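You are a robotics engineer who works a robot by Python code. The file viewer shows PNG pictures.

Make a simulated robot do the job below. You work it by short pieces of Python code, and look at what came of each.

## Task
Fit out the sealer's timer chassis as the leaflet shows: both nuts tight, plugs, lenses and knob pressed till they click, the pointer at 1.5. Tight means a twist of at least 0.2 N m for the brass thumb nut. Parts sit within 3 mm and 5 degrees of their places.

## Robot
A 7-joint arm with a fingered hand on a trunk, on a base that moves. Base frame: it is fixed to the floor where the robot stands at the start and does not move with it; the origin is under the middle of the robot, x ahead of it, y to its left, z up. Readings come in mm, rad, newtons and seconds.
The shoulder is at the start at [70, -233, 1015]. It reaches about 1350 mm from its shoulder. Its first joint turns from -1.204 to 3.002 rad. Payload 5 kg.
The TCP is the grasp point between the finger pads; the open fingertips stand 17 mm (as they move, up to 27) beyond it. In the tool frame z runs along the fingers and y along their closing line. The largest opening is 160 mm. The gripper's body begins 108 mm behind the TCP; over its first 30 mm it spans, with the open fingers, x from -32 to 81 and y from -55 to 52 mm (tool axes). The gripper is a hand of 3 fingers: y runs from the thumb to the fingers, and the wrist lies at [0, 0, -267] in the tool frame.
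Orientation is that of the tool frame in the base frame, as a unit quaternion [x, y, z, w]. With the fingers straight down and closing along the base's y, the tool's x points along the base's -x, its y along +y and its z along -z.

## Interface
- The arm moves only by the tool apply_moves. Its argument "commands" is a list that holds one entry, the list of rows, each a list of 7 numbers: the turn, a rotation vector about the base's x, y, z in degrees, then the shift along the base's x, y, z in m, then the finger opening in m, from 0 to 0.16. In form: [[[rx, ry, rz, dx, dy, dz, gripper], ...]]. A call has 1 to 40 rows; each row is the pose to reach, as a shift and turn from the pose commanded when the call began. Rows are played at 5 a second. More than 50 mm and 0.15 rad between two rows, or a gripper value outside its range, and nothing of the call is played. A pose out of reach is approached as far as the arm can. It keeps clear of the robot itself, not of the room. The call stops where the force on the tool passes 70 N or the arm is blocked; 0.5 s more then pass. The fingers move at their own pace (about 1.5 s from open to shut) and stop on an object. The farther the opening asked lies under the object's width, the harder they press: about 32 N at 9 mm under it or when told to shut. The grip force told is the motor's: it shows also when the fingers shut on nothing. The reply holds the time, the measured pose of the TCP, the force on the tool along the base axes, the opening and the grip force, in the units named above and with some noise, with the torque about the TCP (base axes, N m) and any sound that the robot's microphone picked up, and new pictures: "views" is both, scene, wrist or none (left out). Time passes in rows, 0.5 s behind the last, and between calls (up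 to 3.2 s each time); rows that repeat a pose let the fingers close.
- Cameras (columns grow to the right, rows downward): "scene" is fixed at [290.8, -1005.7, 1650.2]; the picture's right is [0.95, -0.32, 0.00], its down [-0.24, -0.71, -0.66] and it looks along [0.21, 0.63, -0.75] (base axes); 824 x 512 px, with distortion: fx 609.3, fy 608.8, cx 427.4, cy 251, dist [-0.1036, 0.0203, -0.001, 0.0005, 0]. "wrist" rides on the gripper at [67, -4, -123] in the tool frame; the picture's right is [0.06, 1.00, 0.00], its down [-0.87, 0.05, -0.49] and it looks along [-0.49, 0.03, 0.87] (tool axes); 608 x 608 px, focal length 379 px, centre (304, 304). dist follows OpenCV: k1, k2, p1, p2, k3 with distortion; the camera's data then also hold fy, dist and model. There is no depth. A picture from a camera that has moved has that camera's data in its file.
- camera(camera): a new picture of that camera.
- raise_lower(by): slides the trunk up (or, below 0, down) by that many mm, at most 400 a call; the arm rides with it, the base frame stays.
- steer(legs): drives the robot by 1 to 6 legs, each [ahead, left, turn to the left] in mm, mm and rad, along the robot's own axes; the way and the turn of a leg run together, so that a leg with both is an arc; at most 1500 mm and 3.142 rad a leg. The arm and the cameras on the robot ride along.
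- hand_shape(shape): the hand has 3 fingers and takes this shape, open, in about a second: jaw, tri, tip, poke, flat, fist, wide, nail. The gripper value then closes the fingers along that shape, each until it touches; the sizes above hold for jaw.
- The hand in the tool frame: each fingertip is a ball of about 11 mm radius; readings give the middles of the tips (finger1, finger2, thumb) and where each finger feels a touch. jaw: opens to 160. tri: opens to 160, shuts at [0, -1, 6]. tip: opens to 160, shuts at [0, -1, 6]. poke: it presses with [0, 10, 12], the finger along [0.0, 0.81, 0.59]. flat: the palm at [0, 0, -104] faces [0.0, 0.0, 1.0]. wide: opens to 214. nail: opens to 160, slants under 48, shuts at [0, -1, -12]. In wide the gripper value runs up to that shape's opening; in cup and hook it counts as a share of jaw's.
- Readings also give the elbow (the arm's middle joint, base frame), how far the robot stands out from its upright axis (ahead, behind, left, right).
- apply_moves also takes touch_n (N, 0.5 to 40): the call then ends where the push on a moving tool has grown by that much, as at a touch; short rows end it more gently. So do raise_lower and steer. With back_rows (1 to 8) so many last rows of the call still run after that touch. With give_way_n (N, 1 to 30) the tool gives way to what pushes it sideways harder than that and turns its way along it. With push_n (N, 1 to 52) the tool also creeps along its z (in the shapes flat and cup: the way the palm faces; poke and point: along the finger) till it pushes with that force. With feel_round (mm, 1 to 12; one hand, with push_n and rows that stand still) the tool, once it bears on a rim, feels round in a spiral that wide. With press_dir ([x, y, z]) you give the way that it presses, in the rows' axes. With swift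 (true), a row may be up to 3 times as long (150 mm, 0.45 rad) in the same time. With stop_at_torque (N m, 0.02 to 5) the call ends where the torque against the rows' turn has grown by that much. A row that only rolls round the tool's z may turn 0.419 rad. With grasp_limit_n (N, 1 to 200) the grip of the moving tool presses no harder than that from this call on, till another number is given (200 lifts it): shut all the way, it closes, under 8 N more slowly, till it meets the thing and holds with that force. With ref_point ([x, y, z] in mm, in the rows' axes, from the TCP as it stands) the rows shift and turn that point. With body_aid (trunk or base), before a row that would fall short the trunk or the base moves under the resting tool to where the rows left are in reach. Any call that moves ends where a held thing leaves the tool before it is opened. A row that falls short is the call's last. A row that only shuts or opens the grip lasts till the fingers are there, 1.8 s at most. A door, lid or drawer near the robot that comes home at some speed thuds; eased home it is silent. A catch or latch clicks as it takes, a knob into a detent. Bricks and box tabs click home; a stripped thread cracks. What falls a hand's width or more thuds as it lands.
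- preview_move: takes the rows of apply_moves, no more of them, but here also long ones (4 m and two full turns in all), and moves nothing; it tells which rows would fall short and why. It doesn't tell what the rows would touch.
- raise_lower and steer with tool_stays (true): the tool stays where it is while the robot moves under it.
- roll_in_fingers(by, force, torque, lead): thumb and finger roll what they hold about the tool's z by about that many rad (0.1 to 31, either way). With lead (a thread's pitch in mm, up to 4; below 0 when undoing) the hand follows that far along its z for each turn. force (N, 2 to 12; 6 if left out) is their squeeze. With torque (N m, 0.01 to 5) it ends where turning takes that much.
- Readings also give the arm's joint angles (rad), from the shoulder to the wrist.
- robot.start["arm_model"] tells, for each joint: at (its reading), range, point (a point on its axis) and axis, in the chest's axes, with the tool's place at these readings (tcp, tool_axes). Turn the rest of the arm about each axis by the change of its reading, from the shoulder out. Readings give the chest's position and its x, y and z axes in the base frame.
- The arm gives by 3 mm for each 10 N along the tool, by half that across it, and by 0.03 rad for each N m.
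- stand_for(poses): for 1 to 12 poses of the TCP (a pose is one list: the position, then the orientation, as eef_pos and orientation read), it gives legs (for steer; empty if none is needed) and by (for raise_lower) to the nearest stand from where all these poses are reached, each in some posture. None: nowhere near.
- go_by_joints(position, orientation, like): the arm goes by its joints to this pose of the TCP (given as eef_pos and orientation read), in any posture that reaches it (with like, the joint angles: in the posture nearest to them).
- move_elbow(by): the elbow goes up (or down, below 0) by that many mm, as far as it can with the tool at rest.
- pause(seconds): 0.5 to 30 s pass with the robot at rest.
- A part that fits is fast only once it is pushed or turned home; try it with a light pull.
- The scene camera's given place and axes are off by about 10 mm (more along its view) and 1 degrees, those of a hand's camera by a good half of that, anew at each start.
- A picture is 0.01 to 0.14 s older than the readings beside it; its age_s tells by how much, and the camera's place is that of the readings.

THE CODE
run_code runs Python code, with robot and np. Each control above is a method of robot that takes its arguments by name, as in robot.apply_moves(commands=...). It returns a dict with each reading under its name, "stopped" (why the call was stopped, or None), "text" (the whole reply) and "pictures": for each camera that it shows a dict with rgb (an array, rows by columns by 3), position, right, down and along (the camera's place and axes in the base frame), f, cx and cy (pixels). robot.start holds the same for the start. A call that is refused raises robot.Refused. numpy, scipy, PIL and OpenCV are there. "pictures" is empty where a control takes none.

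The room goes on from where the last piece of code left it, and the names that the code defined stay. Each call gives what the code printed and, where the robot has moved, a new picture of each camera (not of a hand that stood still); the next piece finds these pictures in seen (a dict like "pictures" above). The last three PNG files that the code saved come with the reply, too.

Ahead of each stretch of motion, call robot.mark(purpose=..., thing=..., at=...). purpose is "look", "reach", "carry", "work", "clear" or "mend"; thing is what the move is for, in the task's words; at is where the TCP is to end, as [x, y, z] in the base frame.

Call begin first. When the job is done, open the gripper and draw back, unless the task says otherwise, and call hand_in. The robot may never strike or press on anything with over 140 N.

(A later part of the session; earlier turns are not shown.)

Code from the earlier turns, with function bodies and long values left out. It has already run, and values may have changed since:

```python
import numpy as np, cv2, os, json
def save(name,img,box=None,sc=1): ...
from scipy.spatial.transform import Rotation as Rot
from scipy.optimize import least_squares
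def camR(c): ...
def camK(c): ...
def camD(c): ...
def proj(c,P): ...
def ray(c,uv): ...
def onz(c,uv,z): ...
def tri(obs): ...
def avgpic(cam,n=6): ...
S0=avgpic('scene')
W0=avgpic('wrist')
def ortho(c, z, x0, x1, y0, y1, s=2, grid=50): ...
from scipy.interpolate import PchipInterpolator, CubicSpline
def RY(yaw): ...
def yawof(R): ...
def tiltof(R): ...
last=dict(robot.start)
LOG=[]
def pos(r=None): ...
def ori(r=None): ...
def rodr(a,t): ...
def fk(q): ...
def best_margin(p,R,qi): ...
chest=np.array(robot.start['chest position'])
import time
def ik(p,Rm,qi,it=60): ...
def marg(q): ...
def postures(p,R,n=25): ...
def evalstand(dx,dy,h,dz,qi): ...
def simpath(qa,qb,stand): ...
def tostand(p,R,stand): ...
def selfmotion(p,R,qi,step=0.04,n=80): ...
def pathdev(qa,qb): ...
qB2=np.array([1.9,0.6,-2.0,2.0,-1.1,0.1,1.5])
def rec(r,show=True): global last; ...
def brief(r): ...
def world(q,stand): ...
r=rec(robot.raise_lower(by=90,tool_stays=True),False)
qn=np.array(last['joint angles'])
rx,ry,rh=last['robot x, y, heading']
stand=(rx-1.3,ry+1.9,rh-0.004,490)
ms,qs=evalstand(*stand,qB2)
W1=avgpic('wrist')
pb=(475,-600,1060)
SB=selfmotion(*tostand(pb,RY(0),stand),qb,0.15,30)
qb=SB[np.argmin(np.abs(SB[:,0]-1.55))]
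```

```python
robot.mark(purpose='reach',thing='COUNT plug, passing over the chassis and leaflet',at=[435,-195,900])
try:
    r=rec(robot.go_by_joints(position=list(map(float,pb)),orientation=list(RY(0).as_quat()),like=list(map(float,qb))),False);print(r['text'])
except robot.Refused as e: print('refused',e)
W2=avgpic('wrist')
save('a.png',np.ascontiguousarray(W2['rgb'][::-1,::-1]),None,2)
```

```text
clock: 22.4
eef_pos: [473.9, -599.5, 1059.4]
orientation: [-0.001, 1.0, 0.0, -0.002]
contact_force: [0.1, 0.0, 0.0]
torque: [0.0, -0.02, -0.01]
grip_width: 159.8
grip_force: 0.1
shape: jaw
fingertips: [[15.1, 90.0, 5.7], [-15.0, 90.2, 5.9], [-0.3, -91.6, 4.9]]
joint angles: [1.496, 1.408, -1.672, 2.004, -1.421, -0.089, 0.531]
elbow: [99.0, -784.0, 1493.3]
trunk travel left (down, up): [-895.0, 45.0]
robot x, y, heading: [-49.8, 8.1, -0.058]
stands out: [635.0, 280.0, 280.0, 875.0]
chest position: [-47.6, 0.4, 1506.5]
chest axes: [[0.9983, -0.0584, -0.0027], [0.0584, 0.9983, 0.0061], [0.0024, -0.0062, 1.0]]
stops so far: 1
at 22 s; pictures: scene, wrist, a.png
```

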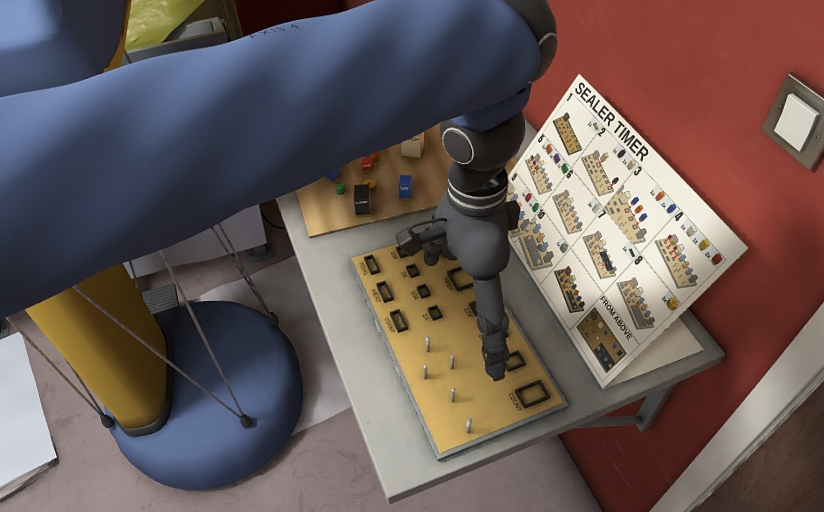

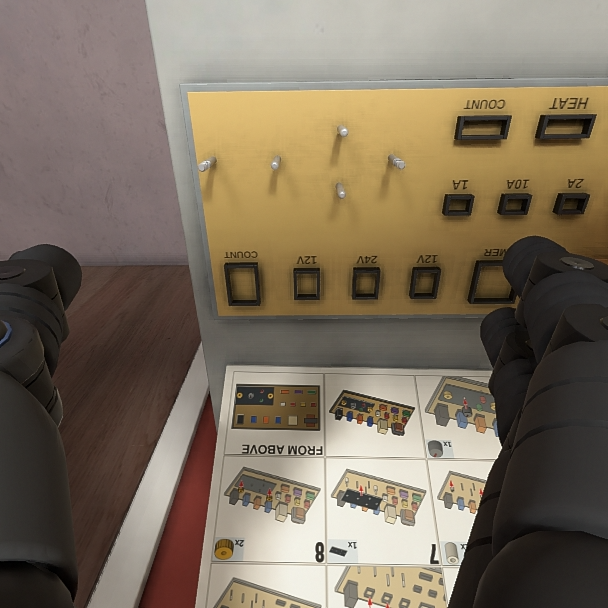

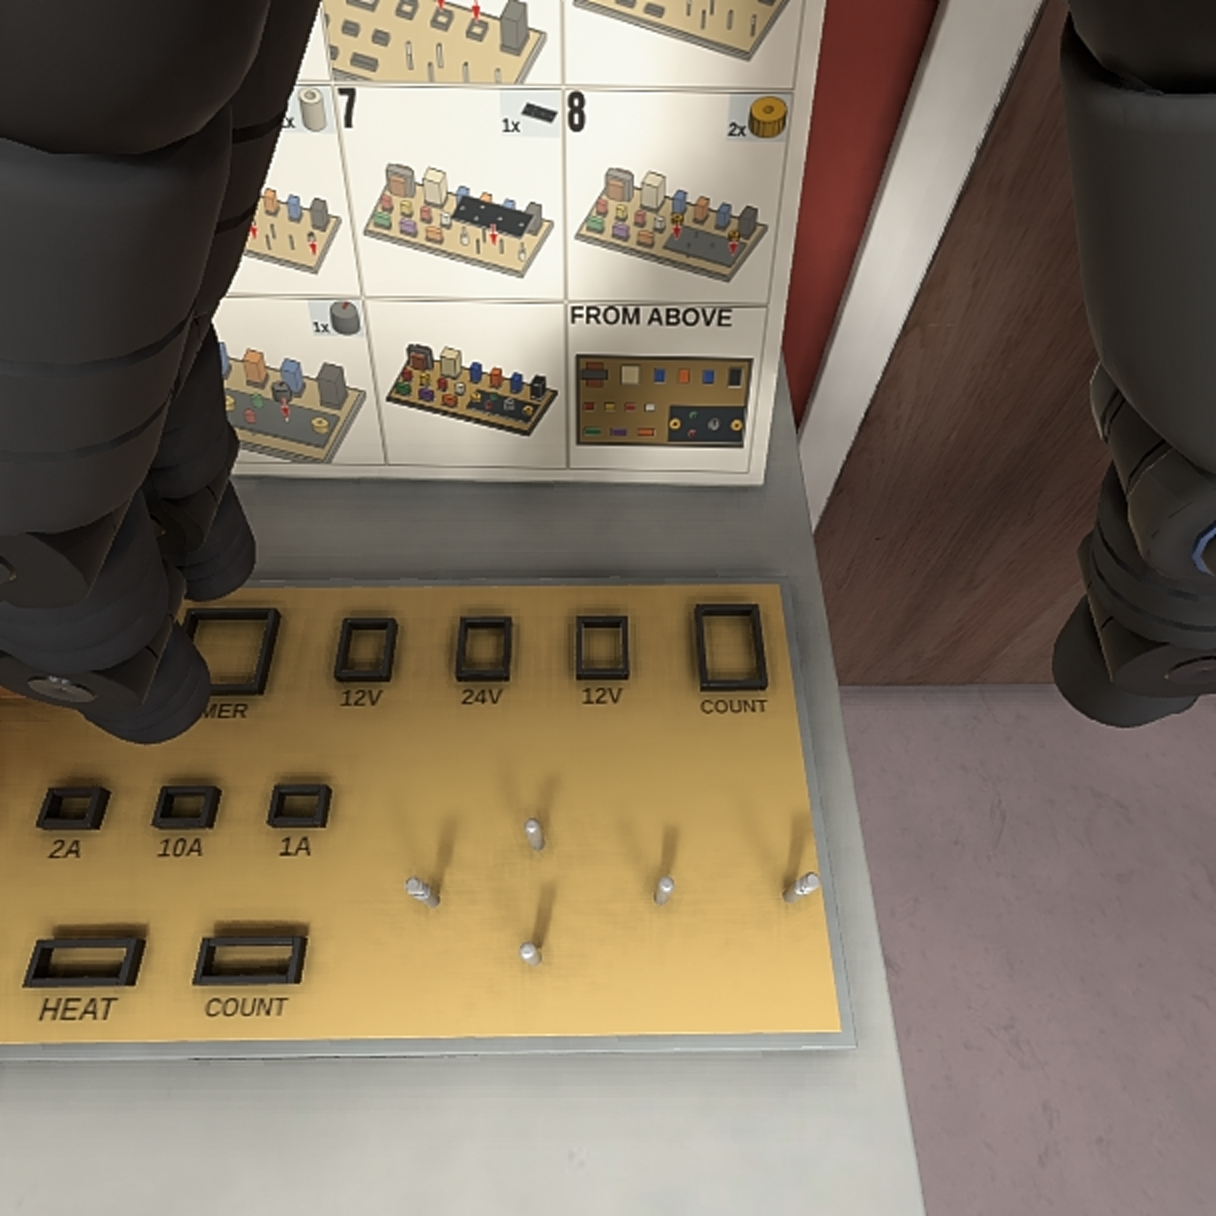

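```python
S1=avgpic('scene',10)
src=np.float32([[579.3,74.3],[747,247],[603.5,388.5],[487.5,207]]);dst=np.float32([[0,0],[1500,0],[1500,1100],[0,1100]])
save('a.png',cv2.warpPerspective(S1['rgb'],cv2.getPerspectiveTransform(src,dst),(1500,1100),flags=cv2.INTER_CUBIC))
save('b.png',np.ascontiguousarray(W2['rgb'][::-1,::-1]),(105,35,395,245),5)
def rows_to(wps,grip,vmax=200,wmax=35,start=None,minrows=2):
    """wps: list of (pos,Rot); smooth path from the present pose; grip: number or list per waypoint (mm). vmax mm/s, wmax deg/s"""
    p0,Rs=(pos(),ori()) if start is None else start
    P=np.array([p0]+[np.array(w[0],float) for w in wps])
    y0=yawof(Rs);Rl=[Rs]+[w[1] for w in wps]
    V=[np.zeros(3)]
    for a,b in zip(Rl[:-1],Rl[1:]): V.append(V[-1]+(b*a.inv()).as_rotvec(degrees=True))
    V=np.array(V)
    G=np.array([CUR['g']]+(list(grip) if np.ndim(grip) else [grip]*len(wps)),float)
    seg=np.maximum(np.maximum(np.linalg.norm(np.diff(P,axis=0),axis=1)/vmax,np.linalg.norm(np.diff(V,axis=0),axis=1)/wmax),0.05)
    T=np.r_[0,np.cumsum(seg)]
    f=PchipInterpolator(T,np.c_[P,V,G])
    n=max(minrows,int(np.ceil(T[-1]*5))+2)
    while True:
        w=np.ones(n);k=min(2,n//2)
        for i in range(k): w[i]=w[-1-i]=(i+1)/(k+1)
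        s=np.cumsum(w)/w.sum()*T[-1]
        X=f(s);D=np.diff(np.r_[[np.r_[P[0],0,0,0,0]],X],axis=0)
        if np.linalg.norm(D[:,:3],axis=1).max()<49 and np.linalg.norm(D[:,3:6],axis=1).max()<8.5: break
        n+=1
    rows=[]
    for x in X:
        v=x[3:6]
        rows.append([*v,*((x[:3]-p0)/1000),float(np.clip(x[6]/1000,0,0.16))])
    # exact last turn
    ex=(Rl[-1]*Rs.inv());got=Rot.from_rotvec(rows[-1][:3],degrees=True);err=(ex*got.inv()).as_rotvec()
    for i,rw in enumerate(rows):
        rw[:3]=(Rot.from_rotvec(err*(i+1)/len(rows))*Rot.from_rotvec(rw[:3],degrees=True)).as_rotvec(degrees=True)
    return [[float(a) for a in rw] for rw in rows]
CUR={'g':160}
def go(wps,grip=None,show=True,views=None,vmax=200,wmax=38,hold=0,minrows=2,**kw):
    if grip is None: grip=CUR['g']
    rows=rows_to(wps,grip,vmax,wmax,minrows=minrows);rows+= [rows[-1]]*hold
    assert len(rows)<=40,len(rows)
    if views: kw['views']=views
    r=robot.apply_moves(commands=[rows],**kw);CUR['g']=rows[-1][6]*1000
    return rec(r,show)
def pv(wps,grip=None):
    rows=rows_to(wps,CUR['g'] if grip is None else grip);print(len(rows),robot.preview_move(commands=[rows])['text'])
pv([((520,-400,1030),RY(0)),((470,-190,1000),RY(60)),((740,120,950),RY(90))])
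pv([((520,-400,1030),RY(0)),((470,-190,1000),RY(60)),((345,20,870),RY(90))])
```

```text
30 every row is in reach
fingertips at the last pose, as now bent (base frame): [[651.0, 105.0, 945.0], [651.0, 135.0, 945.0], [833.0, 119.0, 946.0]]
25 every row is in reach
fingertips at the last pose, as now bent (base frame): [[256.0, 5.0, 865.0], [256.0, 35.0, 865.0], [438.0, 19.0, 866.0]]
at 22 s; pictures: scene, wrist, a.png, b.png
```

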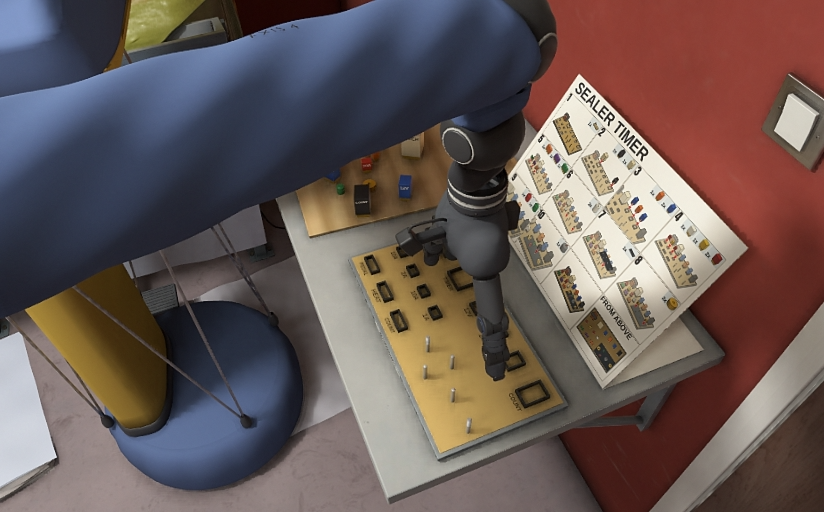

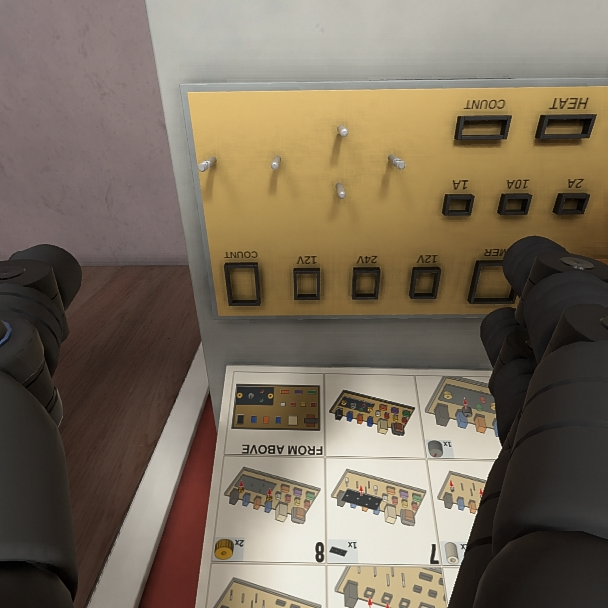

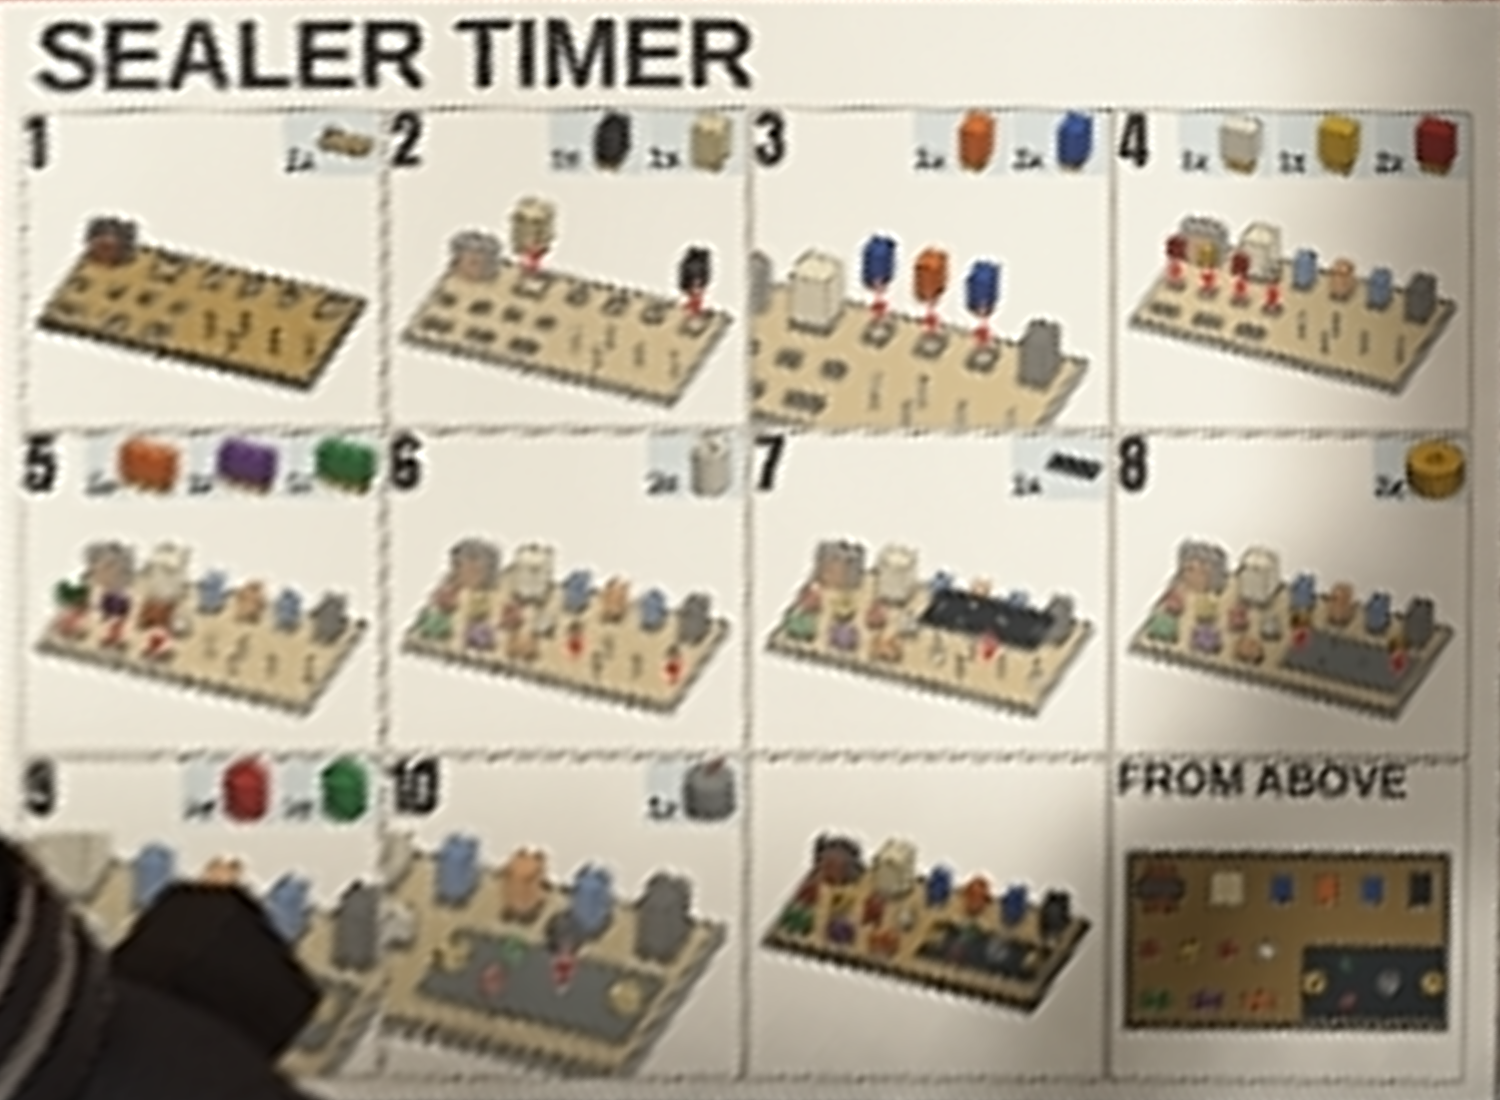

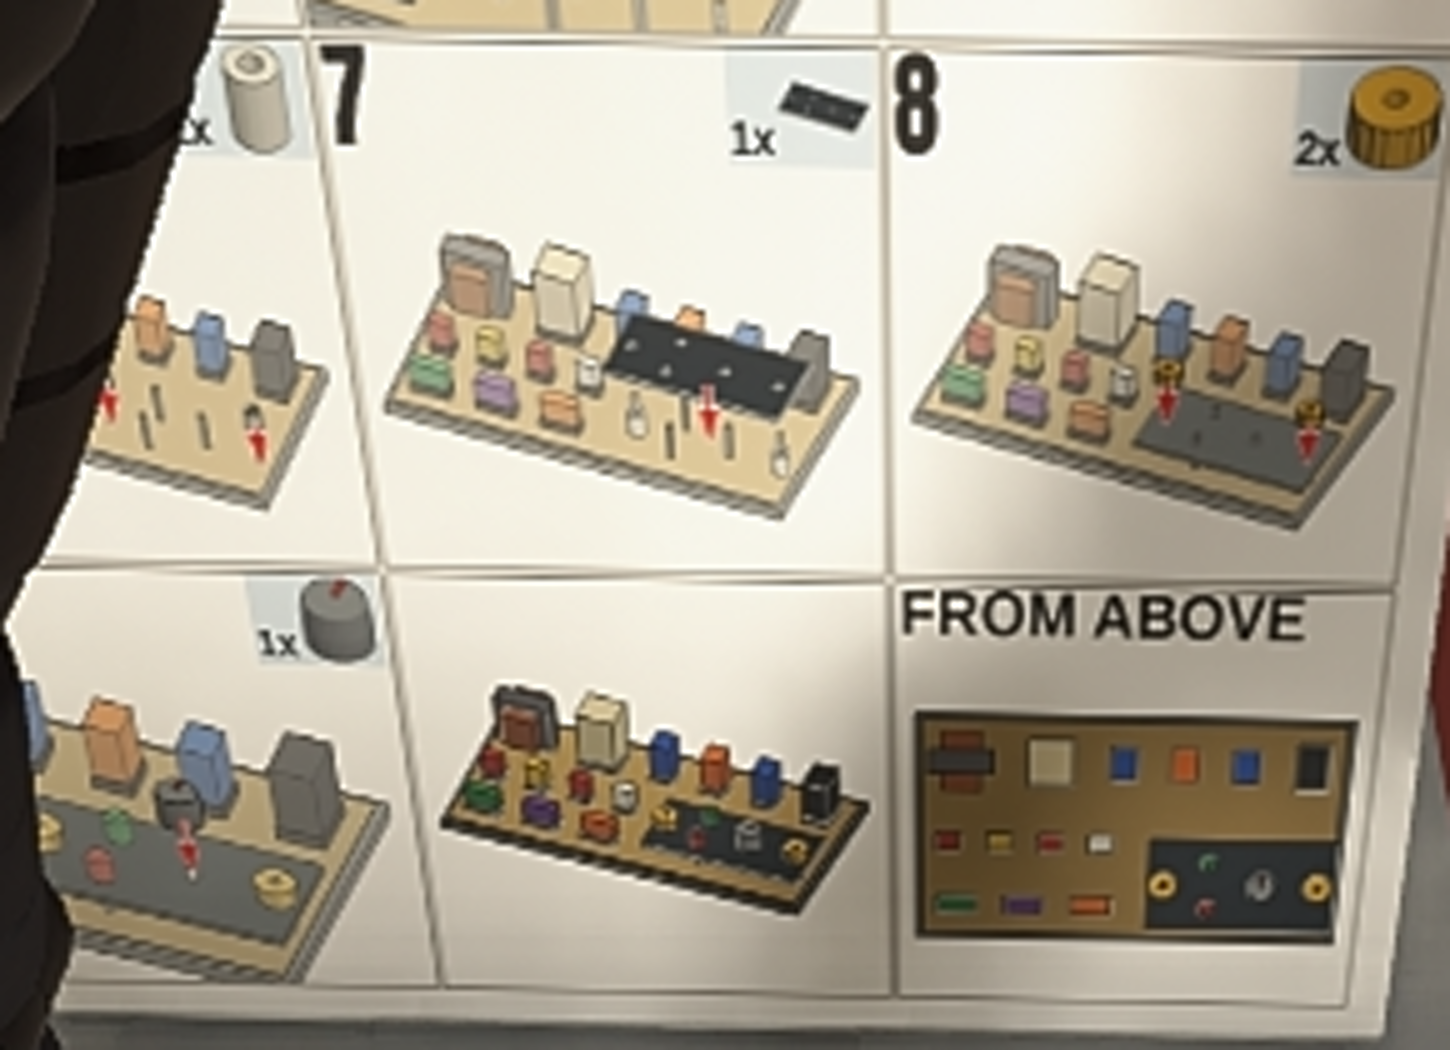

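```python
VIEWS=[]
def snap(n=5,name=None):
    c=avgpic('wrist',n);c['tp']=pos();c['tR']=ori();c['tips']=np.array(last['fingertips']);c['name']=name or str(len(VIEWS));c['q']=last['joint angles']
    VIEWS.append(c);return c
for c,r in((W0,robot.start),(W1,LOG[-2]),(W2,LOG[-1])):
    c['tp']=pos(r);c['tR']=ori(r);c['tips']=np.array(r['fingertips']);c['name']=str(len(VIEWS));VIEWS.append(c)
r=rec(robot.hand_shape(shape='tip'))
r=go([((505,-400,1020),RY(55))],160)
W3=snap()
save('a.png',W3['rgb'],None,2)
for c in VIEWS:
    print(c['tR'].inv().apply(c['position']-c['tp']),c['tR'].inv().apply(camR(c)).round(4).tolist())
```

```text
clock: 23.3 | eef_pos: [473.5, -599.5, 1059.6] | contact_force: [-0.3, -0.6, 0.4] | torque: [0.01, 0.01, 0.05] | grip_width: 159.8 | grip_force: 0.0 | shape: tip | fingertips: [[15.1, 90.0, 5.7], [-15.0, 90.2, 5.9], [-0.3, -91.6, 4.9]] | joint angles: [1.496, 1.408, -1.672, 2.005, -1.422, -0.089, 0.531] | stops so far: 1 | yaw 0.23 tilt [-0.34 -0.  ]
clock: 25.6 | eef_pos: [505.7, -400.5, 1020.6] | contact_force: [-0.1, -0.4, 0.7] | torque: [-0.05, -0.01, 0.01] | grip_width: 159.8 | grip_force: 0.0 | shape: tip | fingertips: [[15.1, 90.0, 5.7], [-15.0, 90.2, 5.9], [-0.3, -91.6, 4.9]] | joint angles: [1.59, 1.103, -1.894, 2.145, -1.304, -0.159, 0.003] | joints allow a turn about the tool's z of: [2.967, -2.967] | stops so far: 1 | yaw 54.77 tilt [0.05 0.41]
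[  67.35   -3.71 -122.78] [[0.063, 0.998, 0.0044], [-0.8688, 0.057, -0.4919], [-0.4911, 0.0271, 0.8707]]
[  66.88   -4.73 -122.67] [[0.0609, 0.9981, -0.0001], [-0.8689, 0.053, -0.4922], [-0.4913, 0.0301, 0.8705]]
[  65.     -4.77 -123.04] [[0.0599, 0.9982, -0.0005], [-0.8696, 0.0519, -0.491], [-0.4901, 0.0298, 0.8712]]
[  67.51   -4.46 -123.04] [[0.0637, 0.998, 0.0004], [-0.8685, 0.0556, -0.4926], [-0.4916, 0.031, 0.8703]]
at 26 s; pictures: scene, wrist, a.png
```

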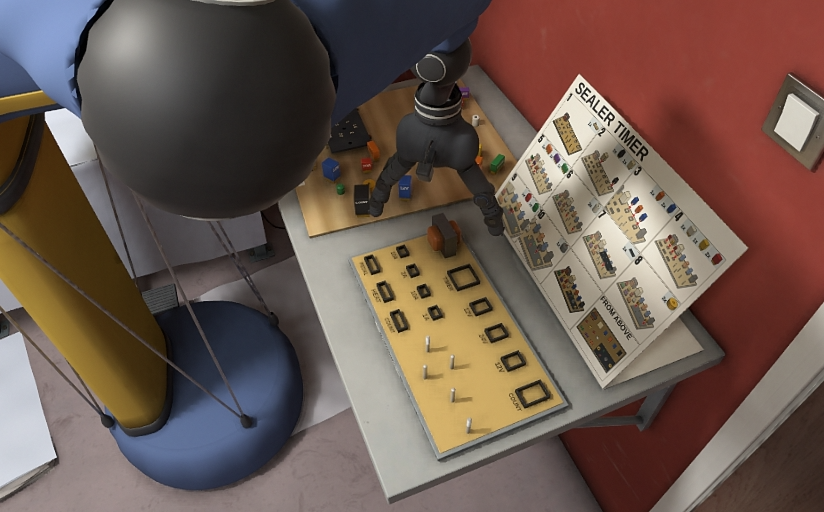

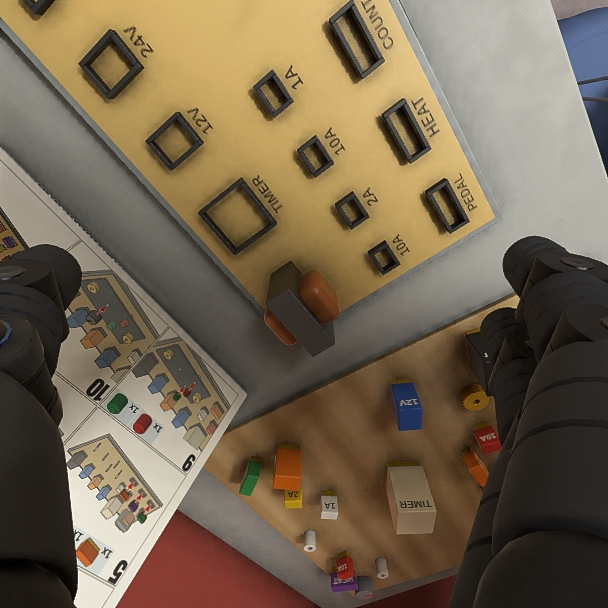

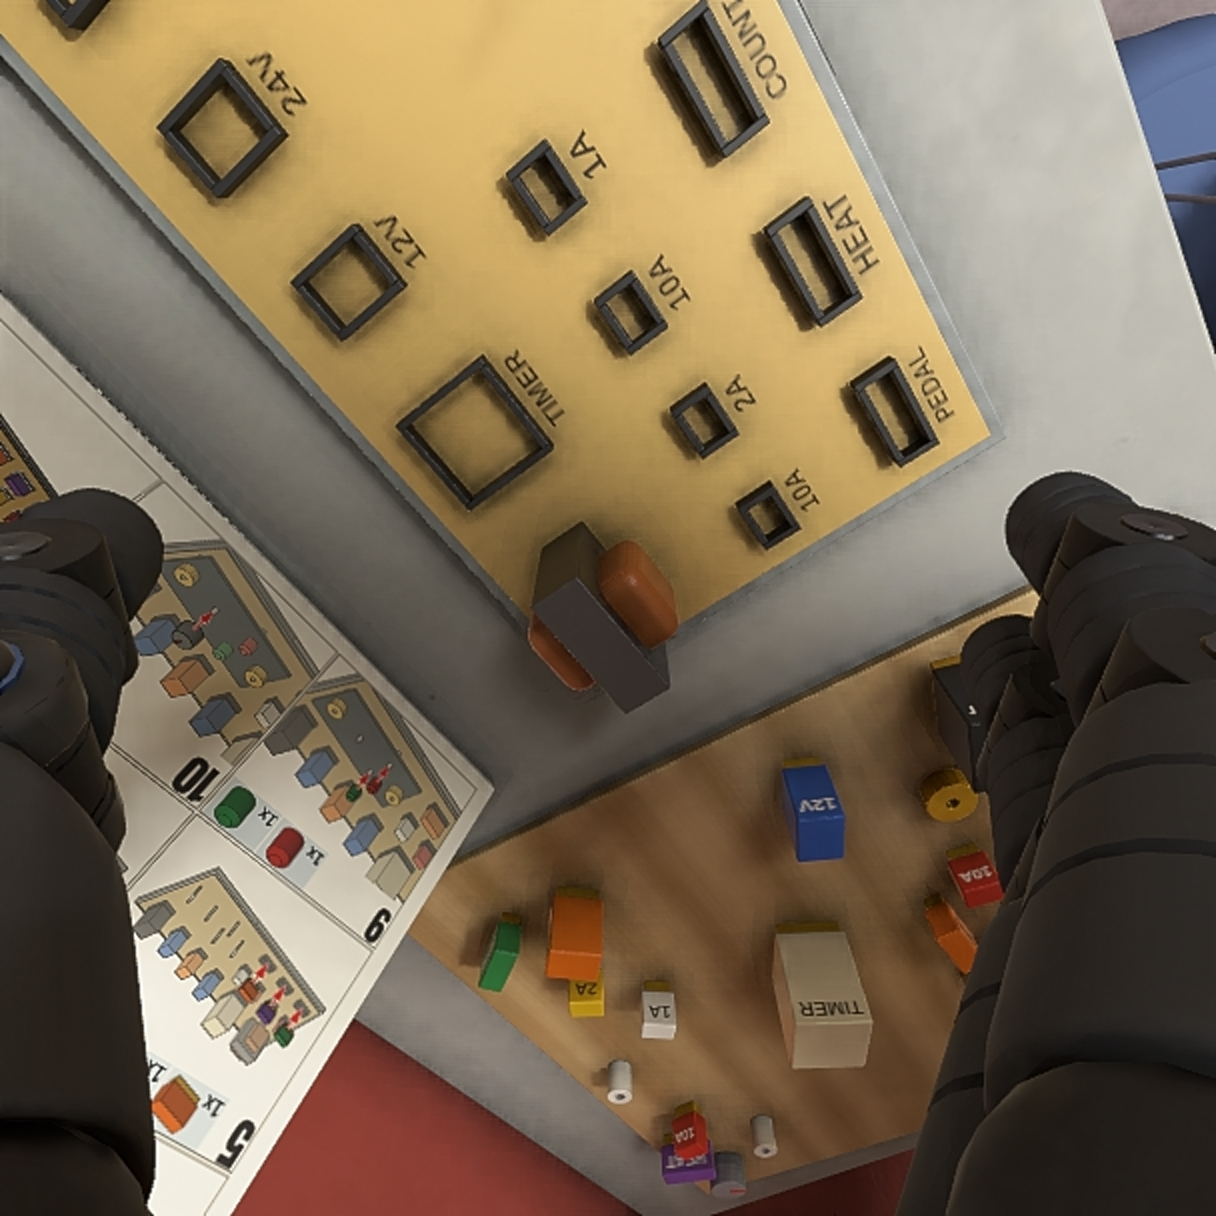

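```python
for i in range(3):
    p=robot.camera(camera='wrist')['pictures']['wrist'];print(p['position'],p['along'].tolist(),p['age_s'])
a=ortho(W2,855,380,630,-710,-280,3,50);b=ortho(W3,855,380,630,-710,-280,3,50)
save('a.png',np.vstack([a,b]))
save('b.png',W3['rgb'],(170,60,440,290),5)
```

```text
[ 470.3 -459.1 1143.2] [0.259, 0.4257, -0.867] 0.089
[ 470.3 -459.1 1143.2] [0.259, 0.4257, -0.867] 0.089
[ 470.3 -459.1 1143.2] [0.259, 0.4257, -0.867] 0.089
at 26 s; pictures: a.png, b.png
```

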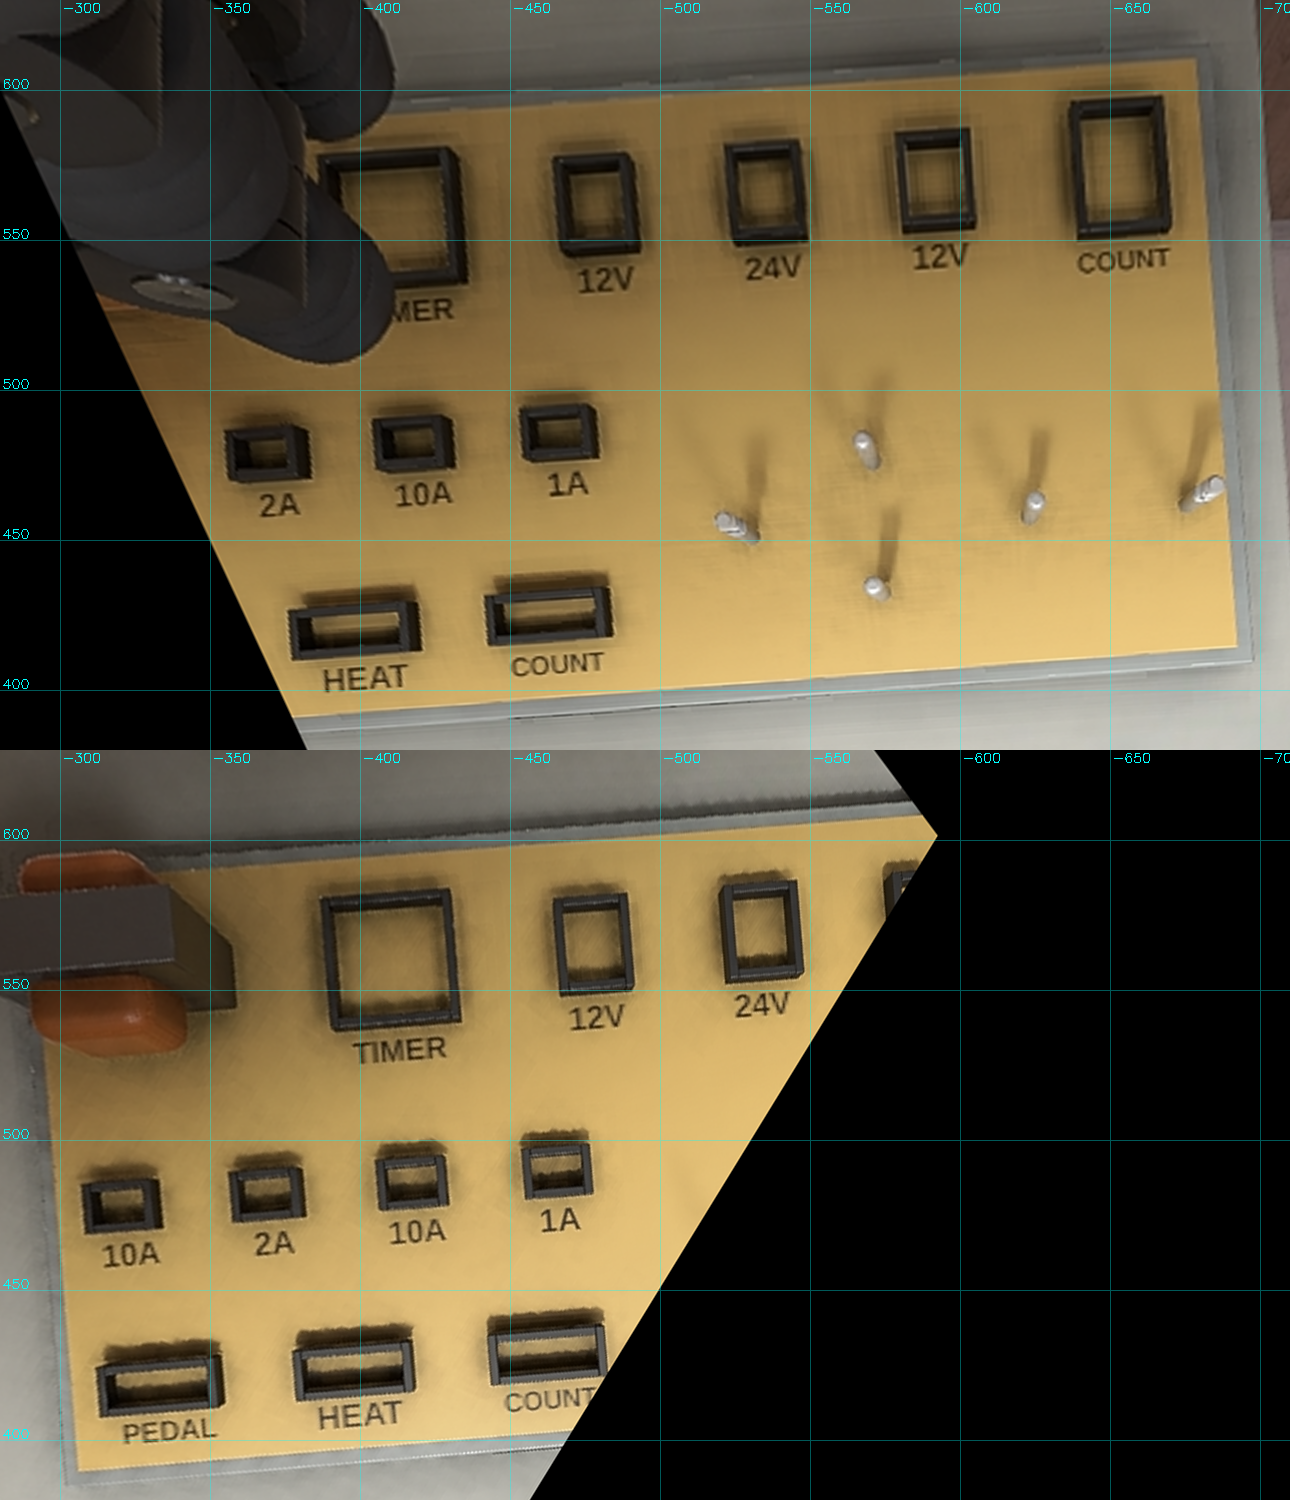

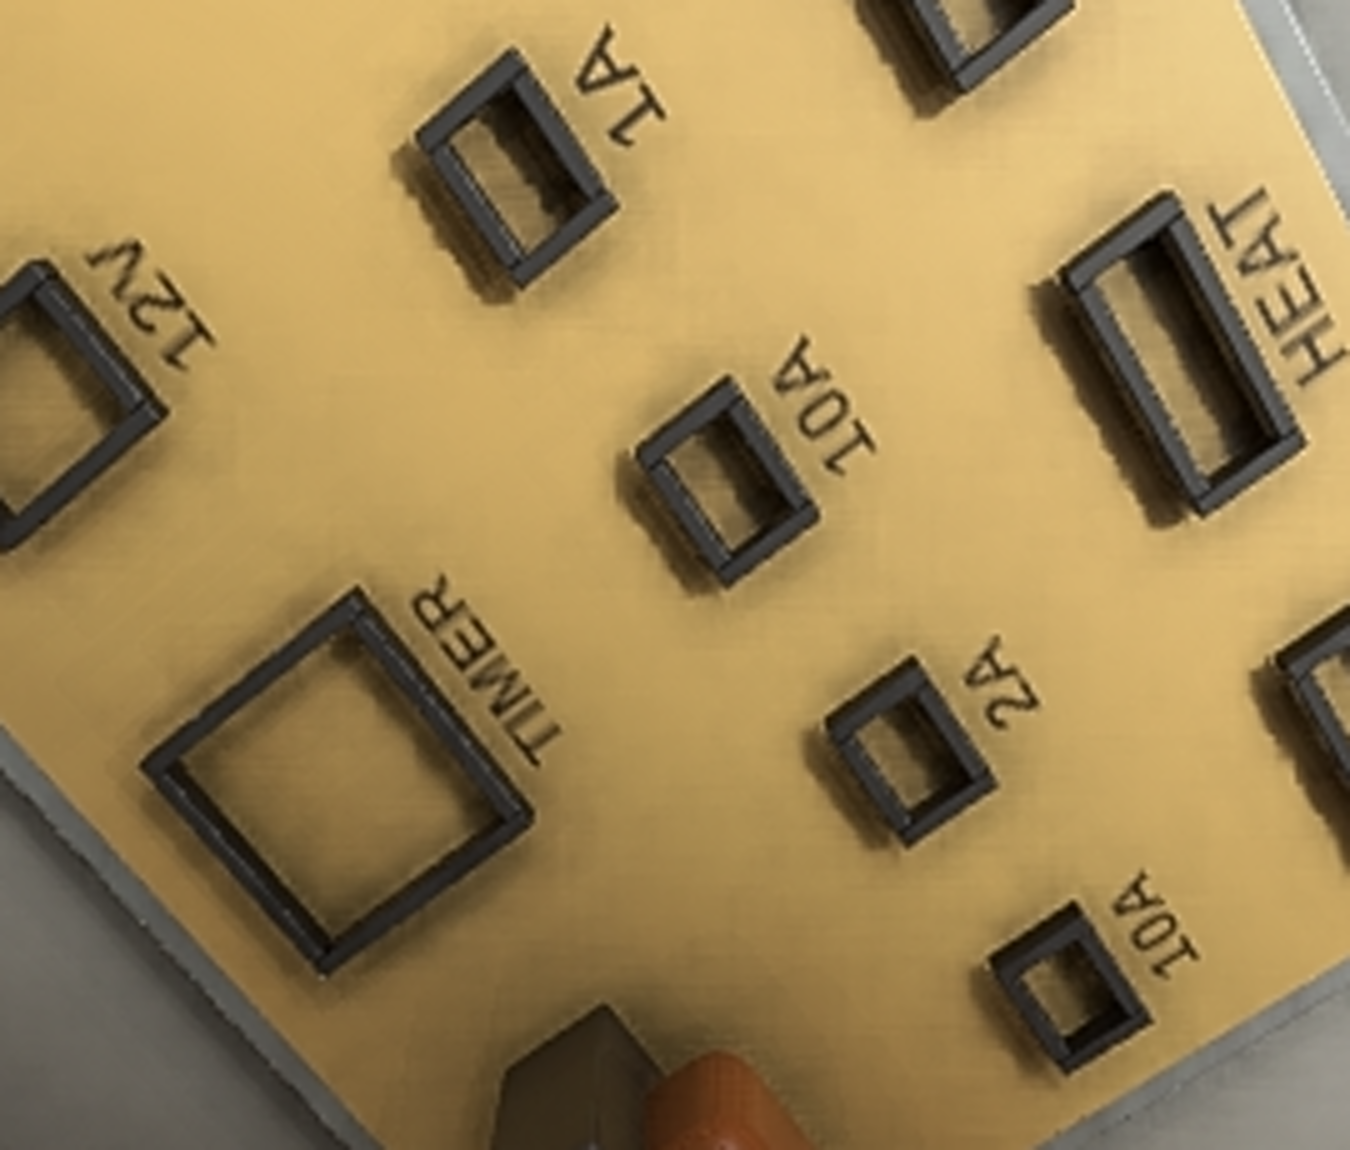

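```python
from scipy.ndimage import map_coordinates, gaussian_filter1d
CAL=np.zeros(6)   # rotvec (rad), shift (mm) in camera axes
def cc(c,cal=None):
    cal=CAL if cal is None else cal
    if 'dist' in c: return c
    if 'R_' not in c: c['R_']=camR(c)
    R=c['R_'];d=dict(c);Rn=Rot.from_rotvec(cal[:3]).as_matrix().T@R
    d['position']=c['position']+R.T@cal[3:];d['right'],d['down'],d['along']=Rn;d['Rn']=Rn
    return d
def pj(d,P):
    Q=(np.atleast_2d(P)-d['position'])@d['Rn'].T
    return np.c_[d['f']*Q[:,0]/Q[:,2]+d['cx']+PP[0],d['f']*Q[:,1]/Q[:,2]+d['cy']+PP[1]]
PP=np.array([0.,0.])
def R2(deg): t=np.radians(deg);return np.array([[np.cos(t),-np.sin(t)],[np.sin(t),np.cos(t)]])
# chassis frame: a along +x-ish, b along +y-ish
TH0=4.0;C0=np.array([498.,-490.])
def ch2w(ab,z,th=None,c0=None): 
    ab=np.atleast_2d(ab);return np.c_[ab@R2(TH0 if th is None else th).T+(C0 if c0 is None else c0),np.full(len(ab),z) if np.ndim(z)==0 else z]
init={'TIMER':(560,-410,44,44),'V1':(563,-478,32,25),'V24':(567,-535,32,25),'V2':(570,-591,32,25),'COUNT':(574,-653,45,32),
 'F1':(477,-320,17,24),'F2':(481,-369,17,24),'F3':(484,-417,17,24),'F4':(488,-466,17,24),'PEDAL':(417,-333,18,40),'HEAT':(421,-398,18,40),'PC':(426,-462,18,40)}
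SN=list(init)
kind={'TIMER':0,'V1':1,'V24':1,'V2':1,'COUNT':2,'F1':3,'F2':3,'F3':3,'F4':3,'PEDAL':4,'HEAT':4,'PC':4}
def unpack(x):
    return dict(cal=x[:6],th=x[6],z0=x[7],h=x[8],t=x[9],size=x[10:20].reshape(5,2),cen=x[20:44].reshape(12,2),pl=x[44:48],bias=x[48],tilt=x[49:51])
X=np.r_[np.zeros(6),4.0,850,6,3.5,[22,22,16,12.5,22.5,16,8.5,12,9,20],np.array([(np.array(init[n][:2])-C0)@R2(4) for n in SN]).ravel(),[-98,98,-195,195],0,0,0]
def chsegs(m,C):
    """returns list of (key,P0,P1,Pside) ; Pside lies on the yellow side"""
    out=[];R=R2(m['th']);Cc=(C[:2]-C0)@R
    def w(a,b,z): return np.r_[R@[a,b]+C0,z+m['tilt'][0]*a+m['tilt'][1]*b]
    for i,n in enumerate(SN):
        c=m['cen'][i];hs=m['size'][kind[n]]
        for ax in(0,1):
            for sg in(-1,1):
                for inner in(0,1):
                    off=hs[ax]-inner*m['t'];e=c[ax]+sg*off
                    ns=sg*(1-2*inner)
                    z=m['z0'] if ns*(Cc[ax]-e)>0 else m['z0']+m['h']
                    L=hs[1-ax]-inner*m['t']-2.5-inner*1.0
                    def pt(e_,l):
                        v=[0,0];v[ax]=e_;v[1-ax]=c[1-ax]+l;return w(v[0],v[1],z)
                    out.append(((n,ax,sg,inner),pt(e,-L),pt(e,L),pt(e+ns,0)))
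    a0,a1,b0,b1=m['pl']
    for k in range(10):
        u0=-185+37*k
        out.append((('pl',0,k),w(a0,u0,m['z0']),w(a0,u0+30,m['z0']),w(a0+1,u0+15,m['z0'])))
        if k<8: out.append((('pl',1,k),w(a1,u0,m['z0']),w(a1,u0+30,m['z0']),w(a1-1,u0+15,m['z0'])))
    for k in range(5):
        u0=-90+37*k
        out.append((('pl',2,k),w(u0,b0,m['z0']),w(u0+30,b0,m['z0']),w(u0+15,b0+1,m['z0'])))
        if k<3: out.append((('pl',3,k),w(u0,b1,m['z0']),w(u0+30,b1,m['z0']),w(u0+15,b1-1,m['z0'])))
    return out
def profile(img,u0,u1,n,rng_,step=0.25):
    k=max(3,int(np.linalg.norm(u1-u0)));s=np.arange(-rng_,rng_+1e-6,step)
    pts=u0+(u1-u0)*np.linspace(0,1,k)[:,None]
    U=pts[:,None,:]+s[None,:,None]*n
    if U.min()<1 or U[...,0].max()>img.shape[1]-2 or U[...,1].max()>img.shape[0]-2: return None,None
    return s,np.stack([map_coordinates(img[...,ch],[U[...,1],U[...,0]],order=1).mean(0) for ch in range(img.shape[2])],1)
def peak(s,g):
    i=np.argmax(g)
    if i==0 or i==len(g)-1: return None
    d=(g[i-1]-g[i+1])/(2*(g[i-1]-2*g[i]+g[i+1])-1e-9);return s[i]+d*(s[1]-s[0])
def measure_ch(c,m,rng_):
    d=cc(c,m['cal']);img=c['rgb'].astype(np.float32);out=[]
    for j,(key,P0,P1,Ps) in enumerate(chsegs(m,d['position'])):
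        if key[0] in c.get('skip',()): continue
        if ((np.array([P0,P1])-d['position'])@d['Rn'][2]).min()<40: continue
        u0,u1,us=pj(d,np.array([P0,P1,Ps]));t=u1-u0
        if np.linalg.norm(t)<3: continue
        t/=np.linalg.norm(t);n=np.array([-t[1],t[0]]);n*=np.sign(n@(us-u0))
        s,pr=profile(img,u0,u1,n,rng_+2)
        if s is None: continue
        f=pr[:,0]-pr[:,2] if key[0]=='pl' else pr[:,0]-0.5*pr[:,2]
        g=gaussian_filter1d(f,2,order=1)*4;k=np.abs(s)<=rng_
        p=peak(s[k],g[k])
        if p is None or g[k].max()<14: continue
        i=np.argmin(np.abs(s-p));o=pr[min(i+7,len(s)-1)];inn=pr[max(i-7,0)]
        if o[0]-o[2]<45 or inn[0]-inn[2]>35: continue
        if key[0]=='pl' and inn.mean()<85: continue
        out.append((j,(u0+u1)/2+p*n,n))
    return out
def fit_ch(X,views,rngs=(5,3,2,1.5),free_tilt=False):
    for rg in rngs:
        m=unpack(X);M=[measure_ch(c,m,rg) for c in views]
        def res(x):
            m=unpack(x);r=[]
            for c,ms in zip(views,M):
                d=cc(c,m['cal']);sg=chsegs(m,d['position'])
                A=pj(d,np.array([sg[j][1] for j,_,_ in ms]));B=pj(d,np.array([sg[j][2] for j,_,_ in ms]))
                U=np.array([u for _,u,_ in ms]);N=np.array([n for _,_,n in ms]);ispl=np.array([sg[j][0][0]=='pl' for j,_,_ in ms])
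                r.append((((A+B)/2-U)*N).sum(1)+m['bias']*(~ispl))
            return np.r_[np.concatenate(r),x[:3]/0.01*.2,x[3:6]/5*.2,x[48],(x[10:48]-X[10:48])*1e-3,x[49:51]*(20 if free_tilt else 1e4)]
        s=least_squares(res,X,loss='soft_l1',f_scale=0.3,x_scale='jac',max_nfev=15);X=s.x
        print(rg,[len(a) for a in M],'med',np.median(np.abs(s.fun)).round(3),'rms',s.fun.std().round(3))
    cov=np.linalg.pinv(s.jac.T@s.jac)*0.25**2
    return X,np.sqrt(np.diag(cov))
t=time.time()
X,sd=fit_ch(X,VIEWS)
np.set_printoptions(precision=3)
for k,v in unpack(X).items(): print(k,v if k!='cen' else v.tolist(),'+-',unpack(sd)[k] if k in('cal','z0','th','h') else '')
print(time.time()-t)
```

```text
5 [26, 45, 49, 50] med 0.13 rms 0.512
3 [26, 46, 47, 57] med 0.089 rms 0.203
2 [26, 47, 47, 58] med 0.083 rms 0.203
1.5 [26, 47, 48, 58] med 0.082 rms 0.203
cal [ 0.007 -0.008  0.006  4.892  2.988 -1.598] +- [0.001 0.001 0.001 0.295 3.142 5.635]
th 3.794917957459017 +- 0.04447757007723155
z0 853.9448637746546 +- 6.455863553181608
h 7.413404984176333 +- 0.32891075821317284
t 2.84895347929175 +- 
size [[21.443 21.417]
 [15.367 12.351]
 [21.353 15.353]
 [ 8.328 11.354]
 [ 8.356 19.303]] +- 
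cen [[63.8206691901177, 76.29507267025802], [64.0217194390244, 8.803693653693829], [64.07841103580039, -47.34766200085432], [63.726595947339064, -103.87715811417661], [63.57007825394593, -165.11855364624222], [-11.065711583286337, 171.53761803649581], [-10.746920514105074, 123.38861031650724], [-10.666811308441606, 75.02838058440038], [-10.44210031794935, 26.74552509442953], [-71.44503975655456, 163.19325176803838], [-70.94502161770697, 99.05608892393904], [-70.8159750806363, 34.89668855953482]] +- 
pl [ -98.032  100.75  -194.173  195.194] +- 
bias -0.03107607585123719 +- 
tilt [-0.  0.] +- 
44.14780926704407
at 26 s; pictures: none, as the robot has not moved
```

```python
CAL=X[:6].copy()
r=go([((480,-235,1000),RY(115))],160)
W4=snap()
save('a.png',W4['rgb'],None,2)
```

```text
clock: 28.0 | eef_pos: [478.9, -233.5, 1001.9] | contact_force: [0.4, 0.1, -0.8] | torque: [-0.04, -0.02, 0.01] | grip_width: 159.8 | grip_force: 0.1 | shape: tip | fingertips: [[15.1, 90.0, 5.7], [-15.0, 90.2, 5.9], [-0.3, -91.6, 4.9]] | joint angles: [1.585, 0.785, -1.979, 2.241, -1.243, -0.244, -0.651] | joints allow a turn about the tool's z of: [3.665, -2.269] | stops so far: 1 | yaw 114.91 tilt [0.282 0.228]
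at 28 s; pictures: scene, wrist, a.png
```

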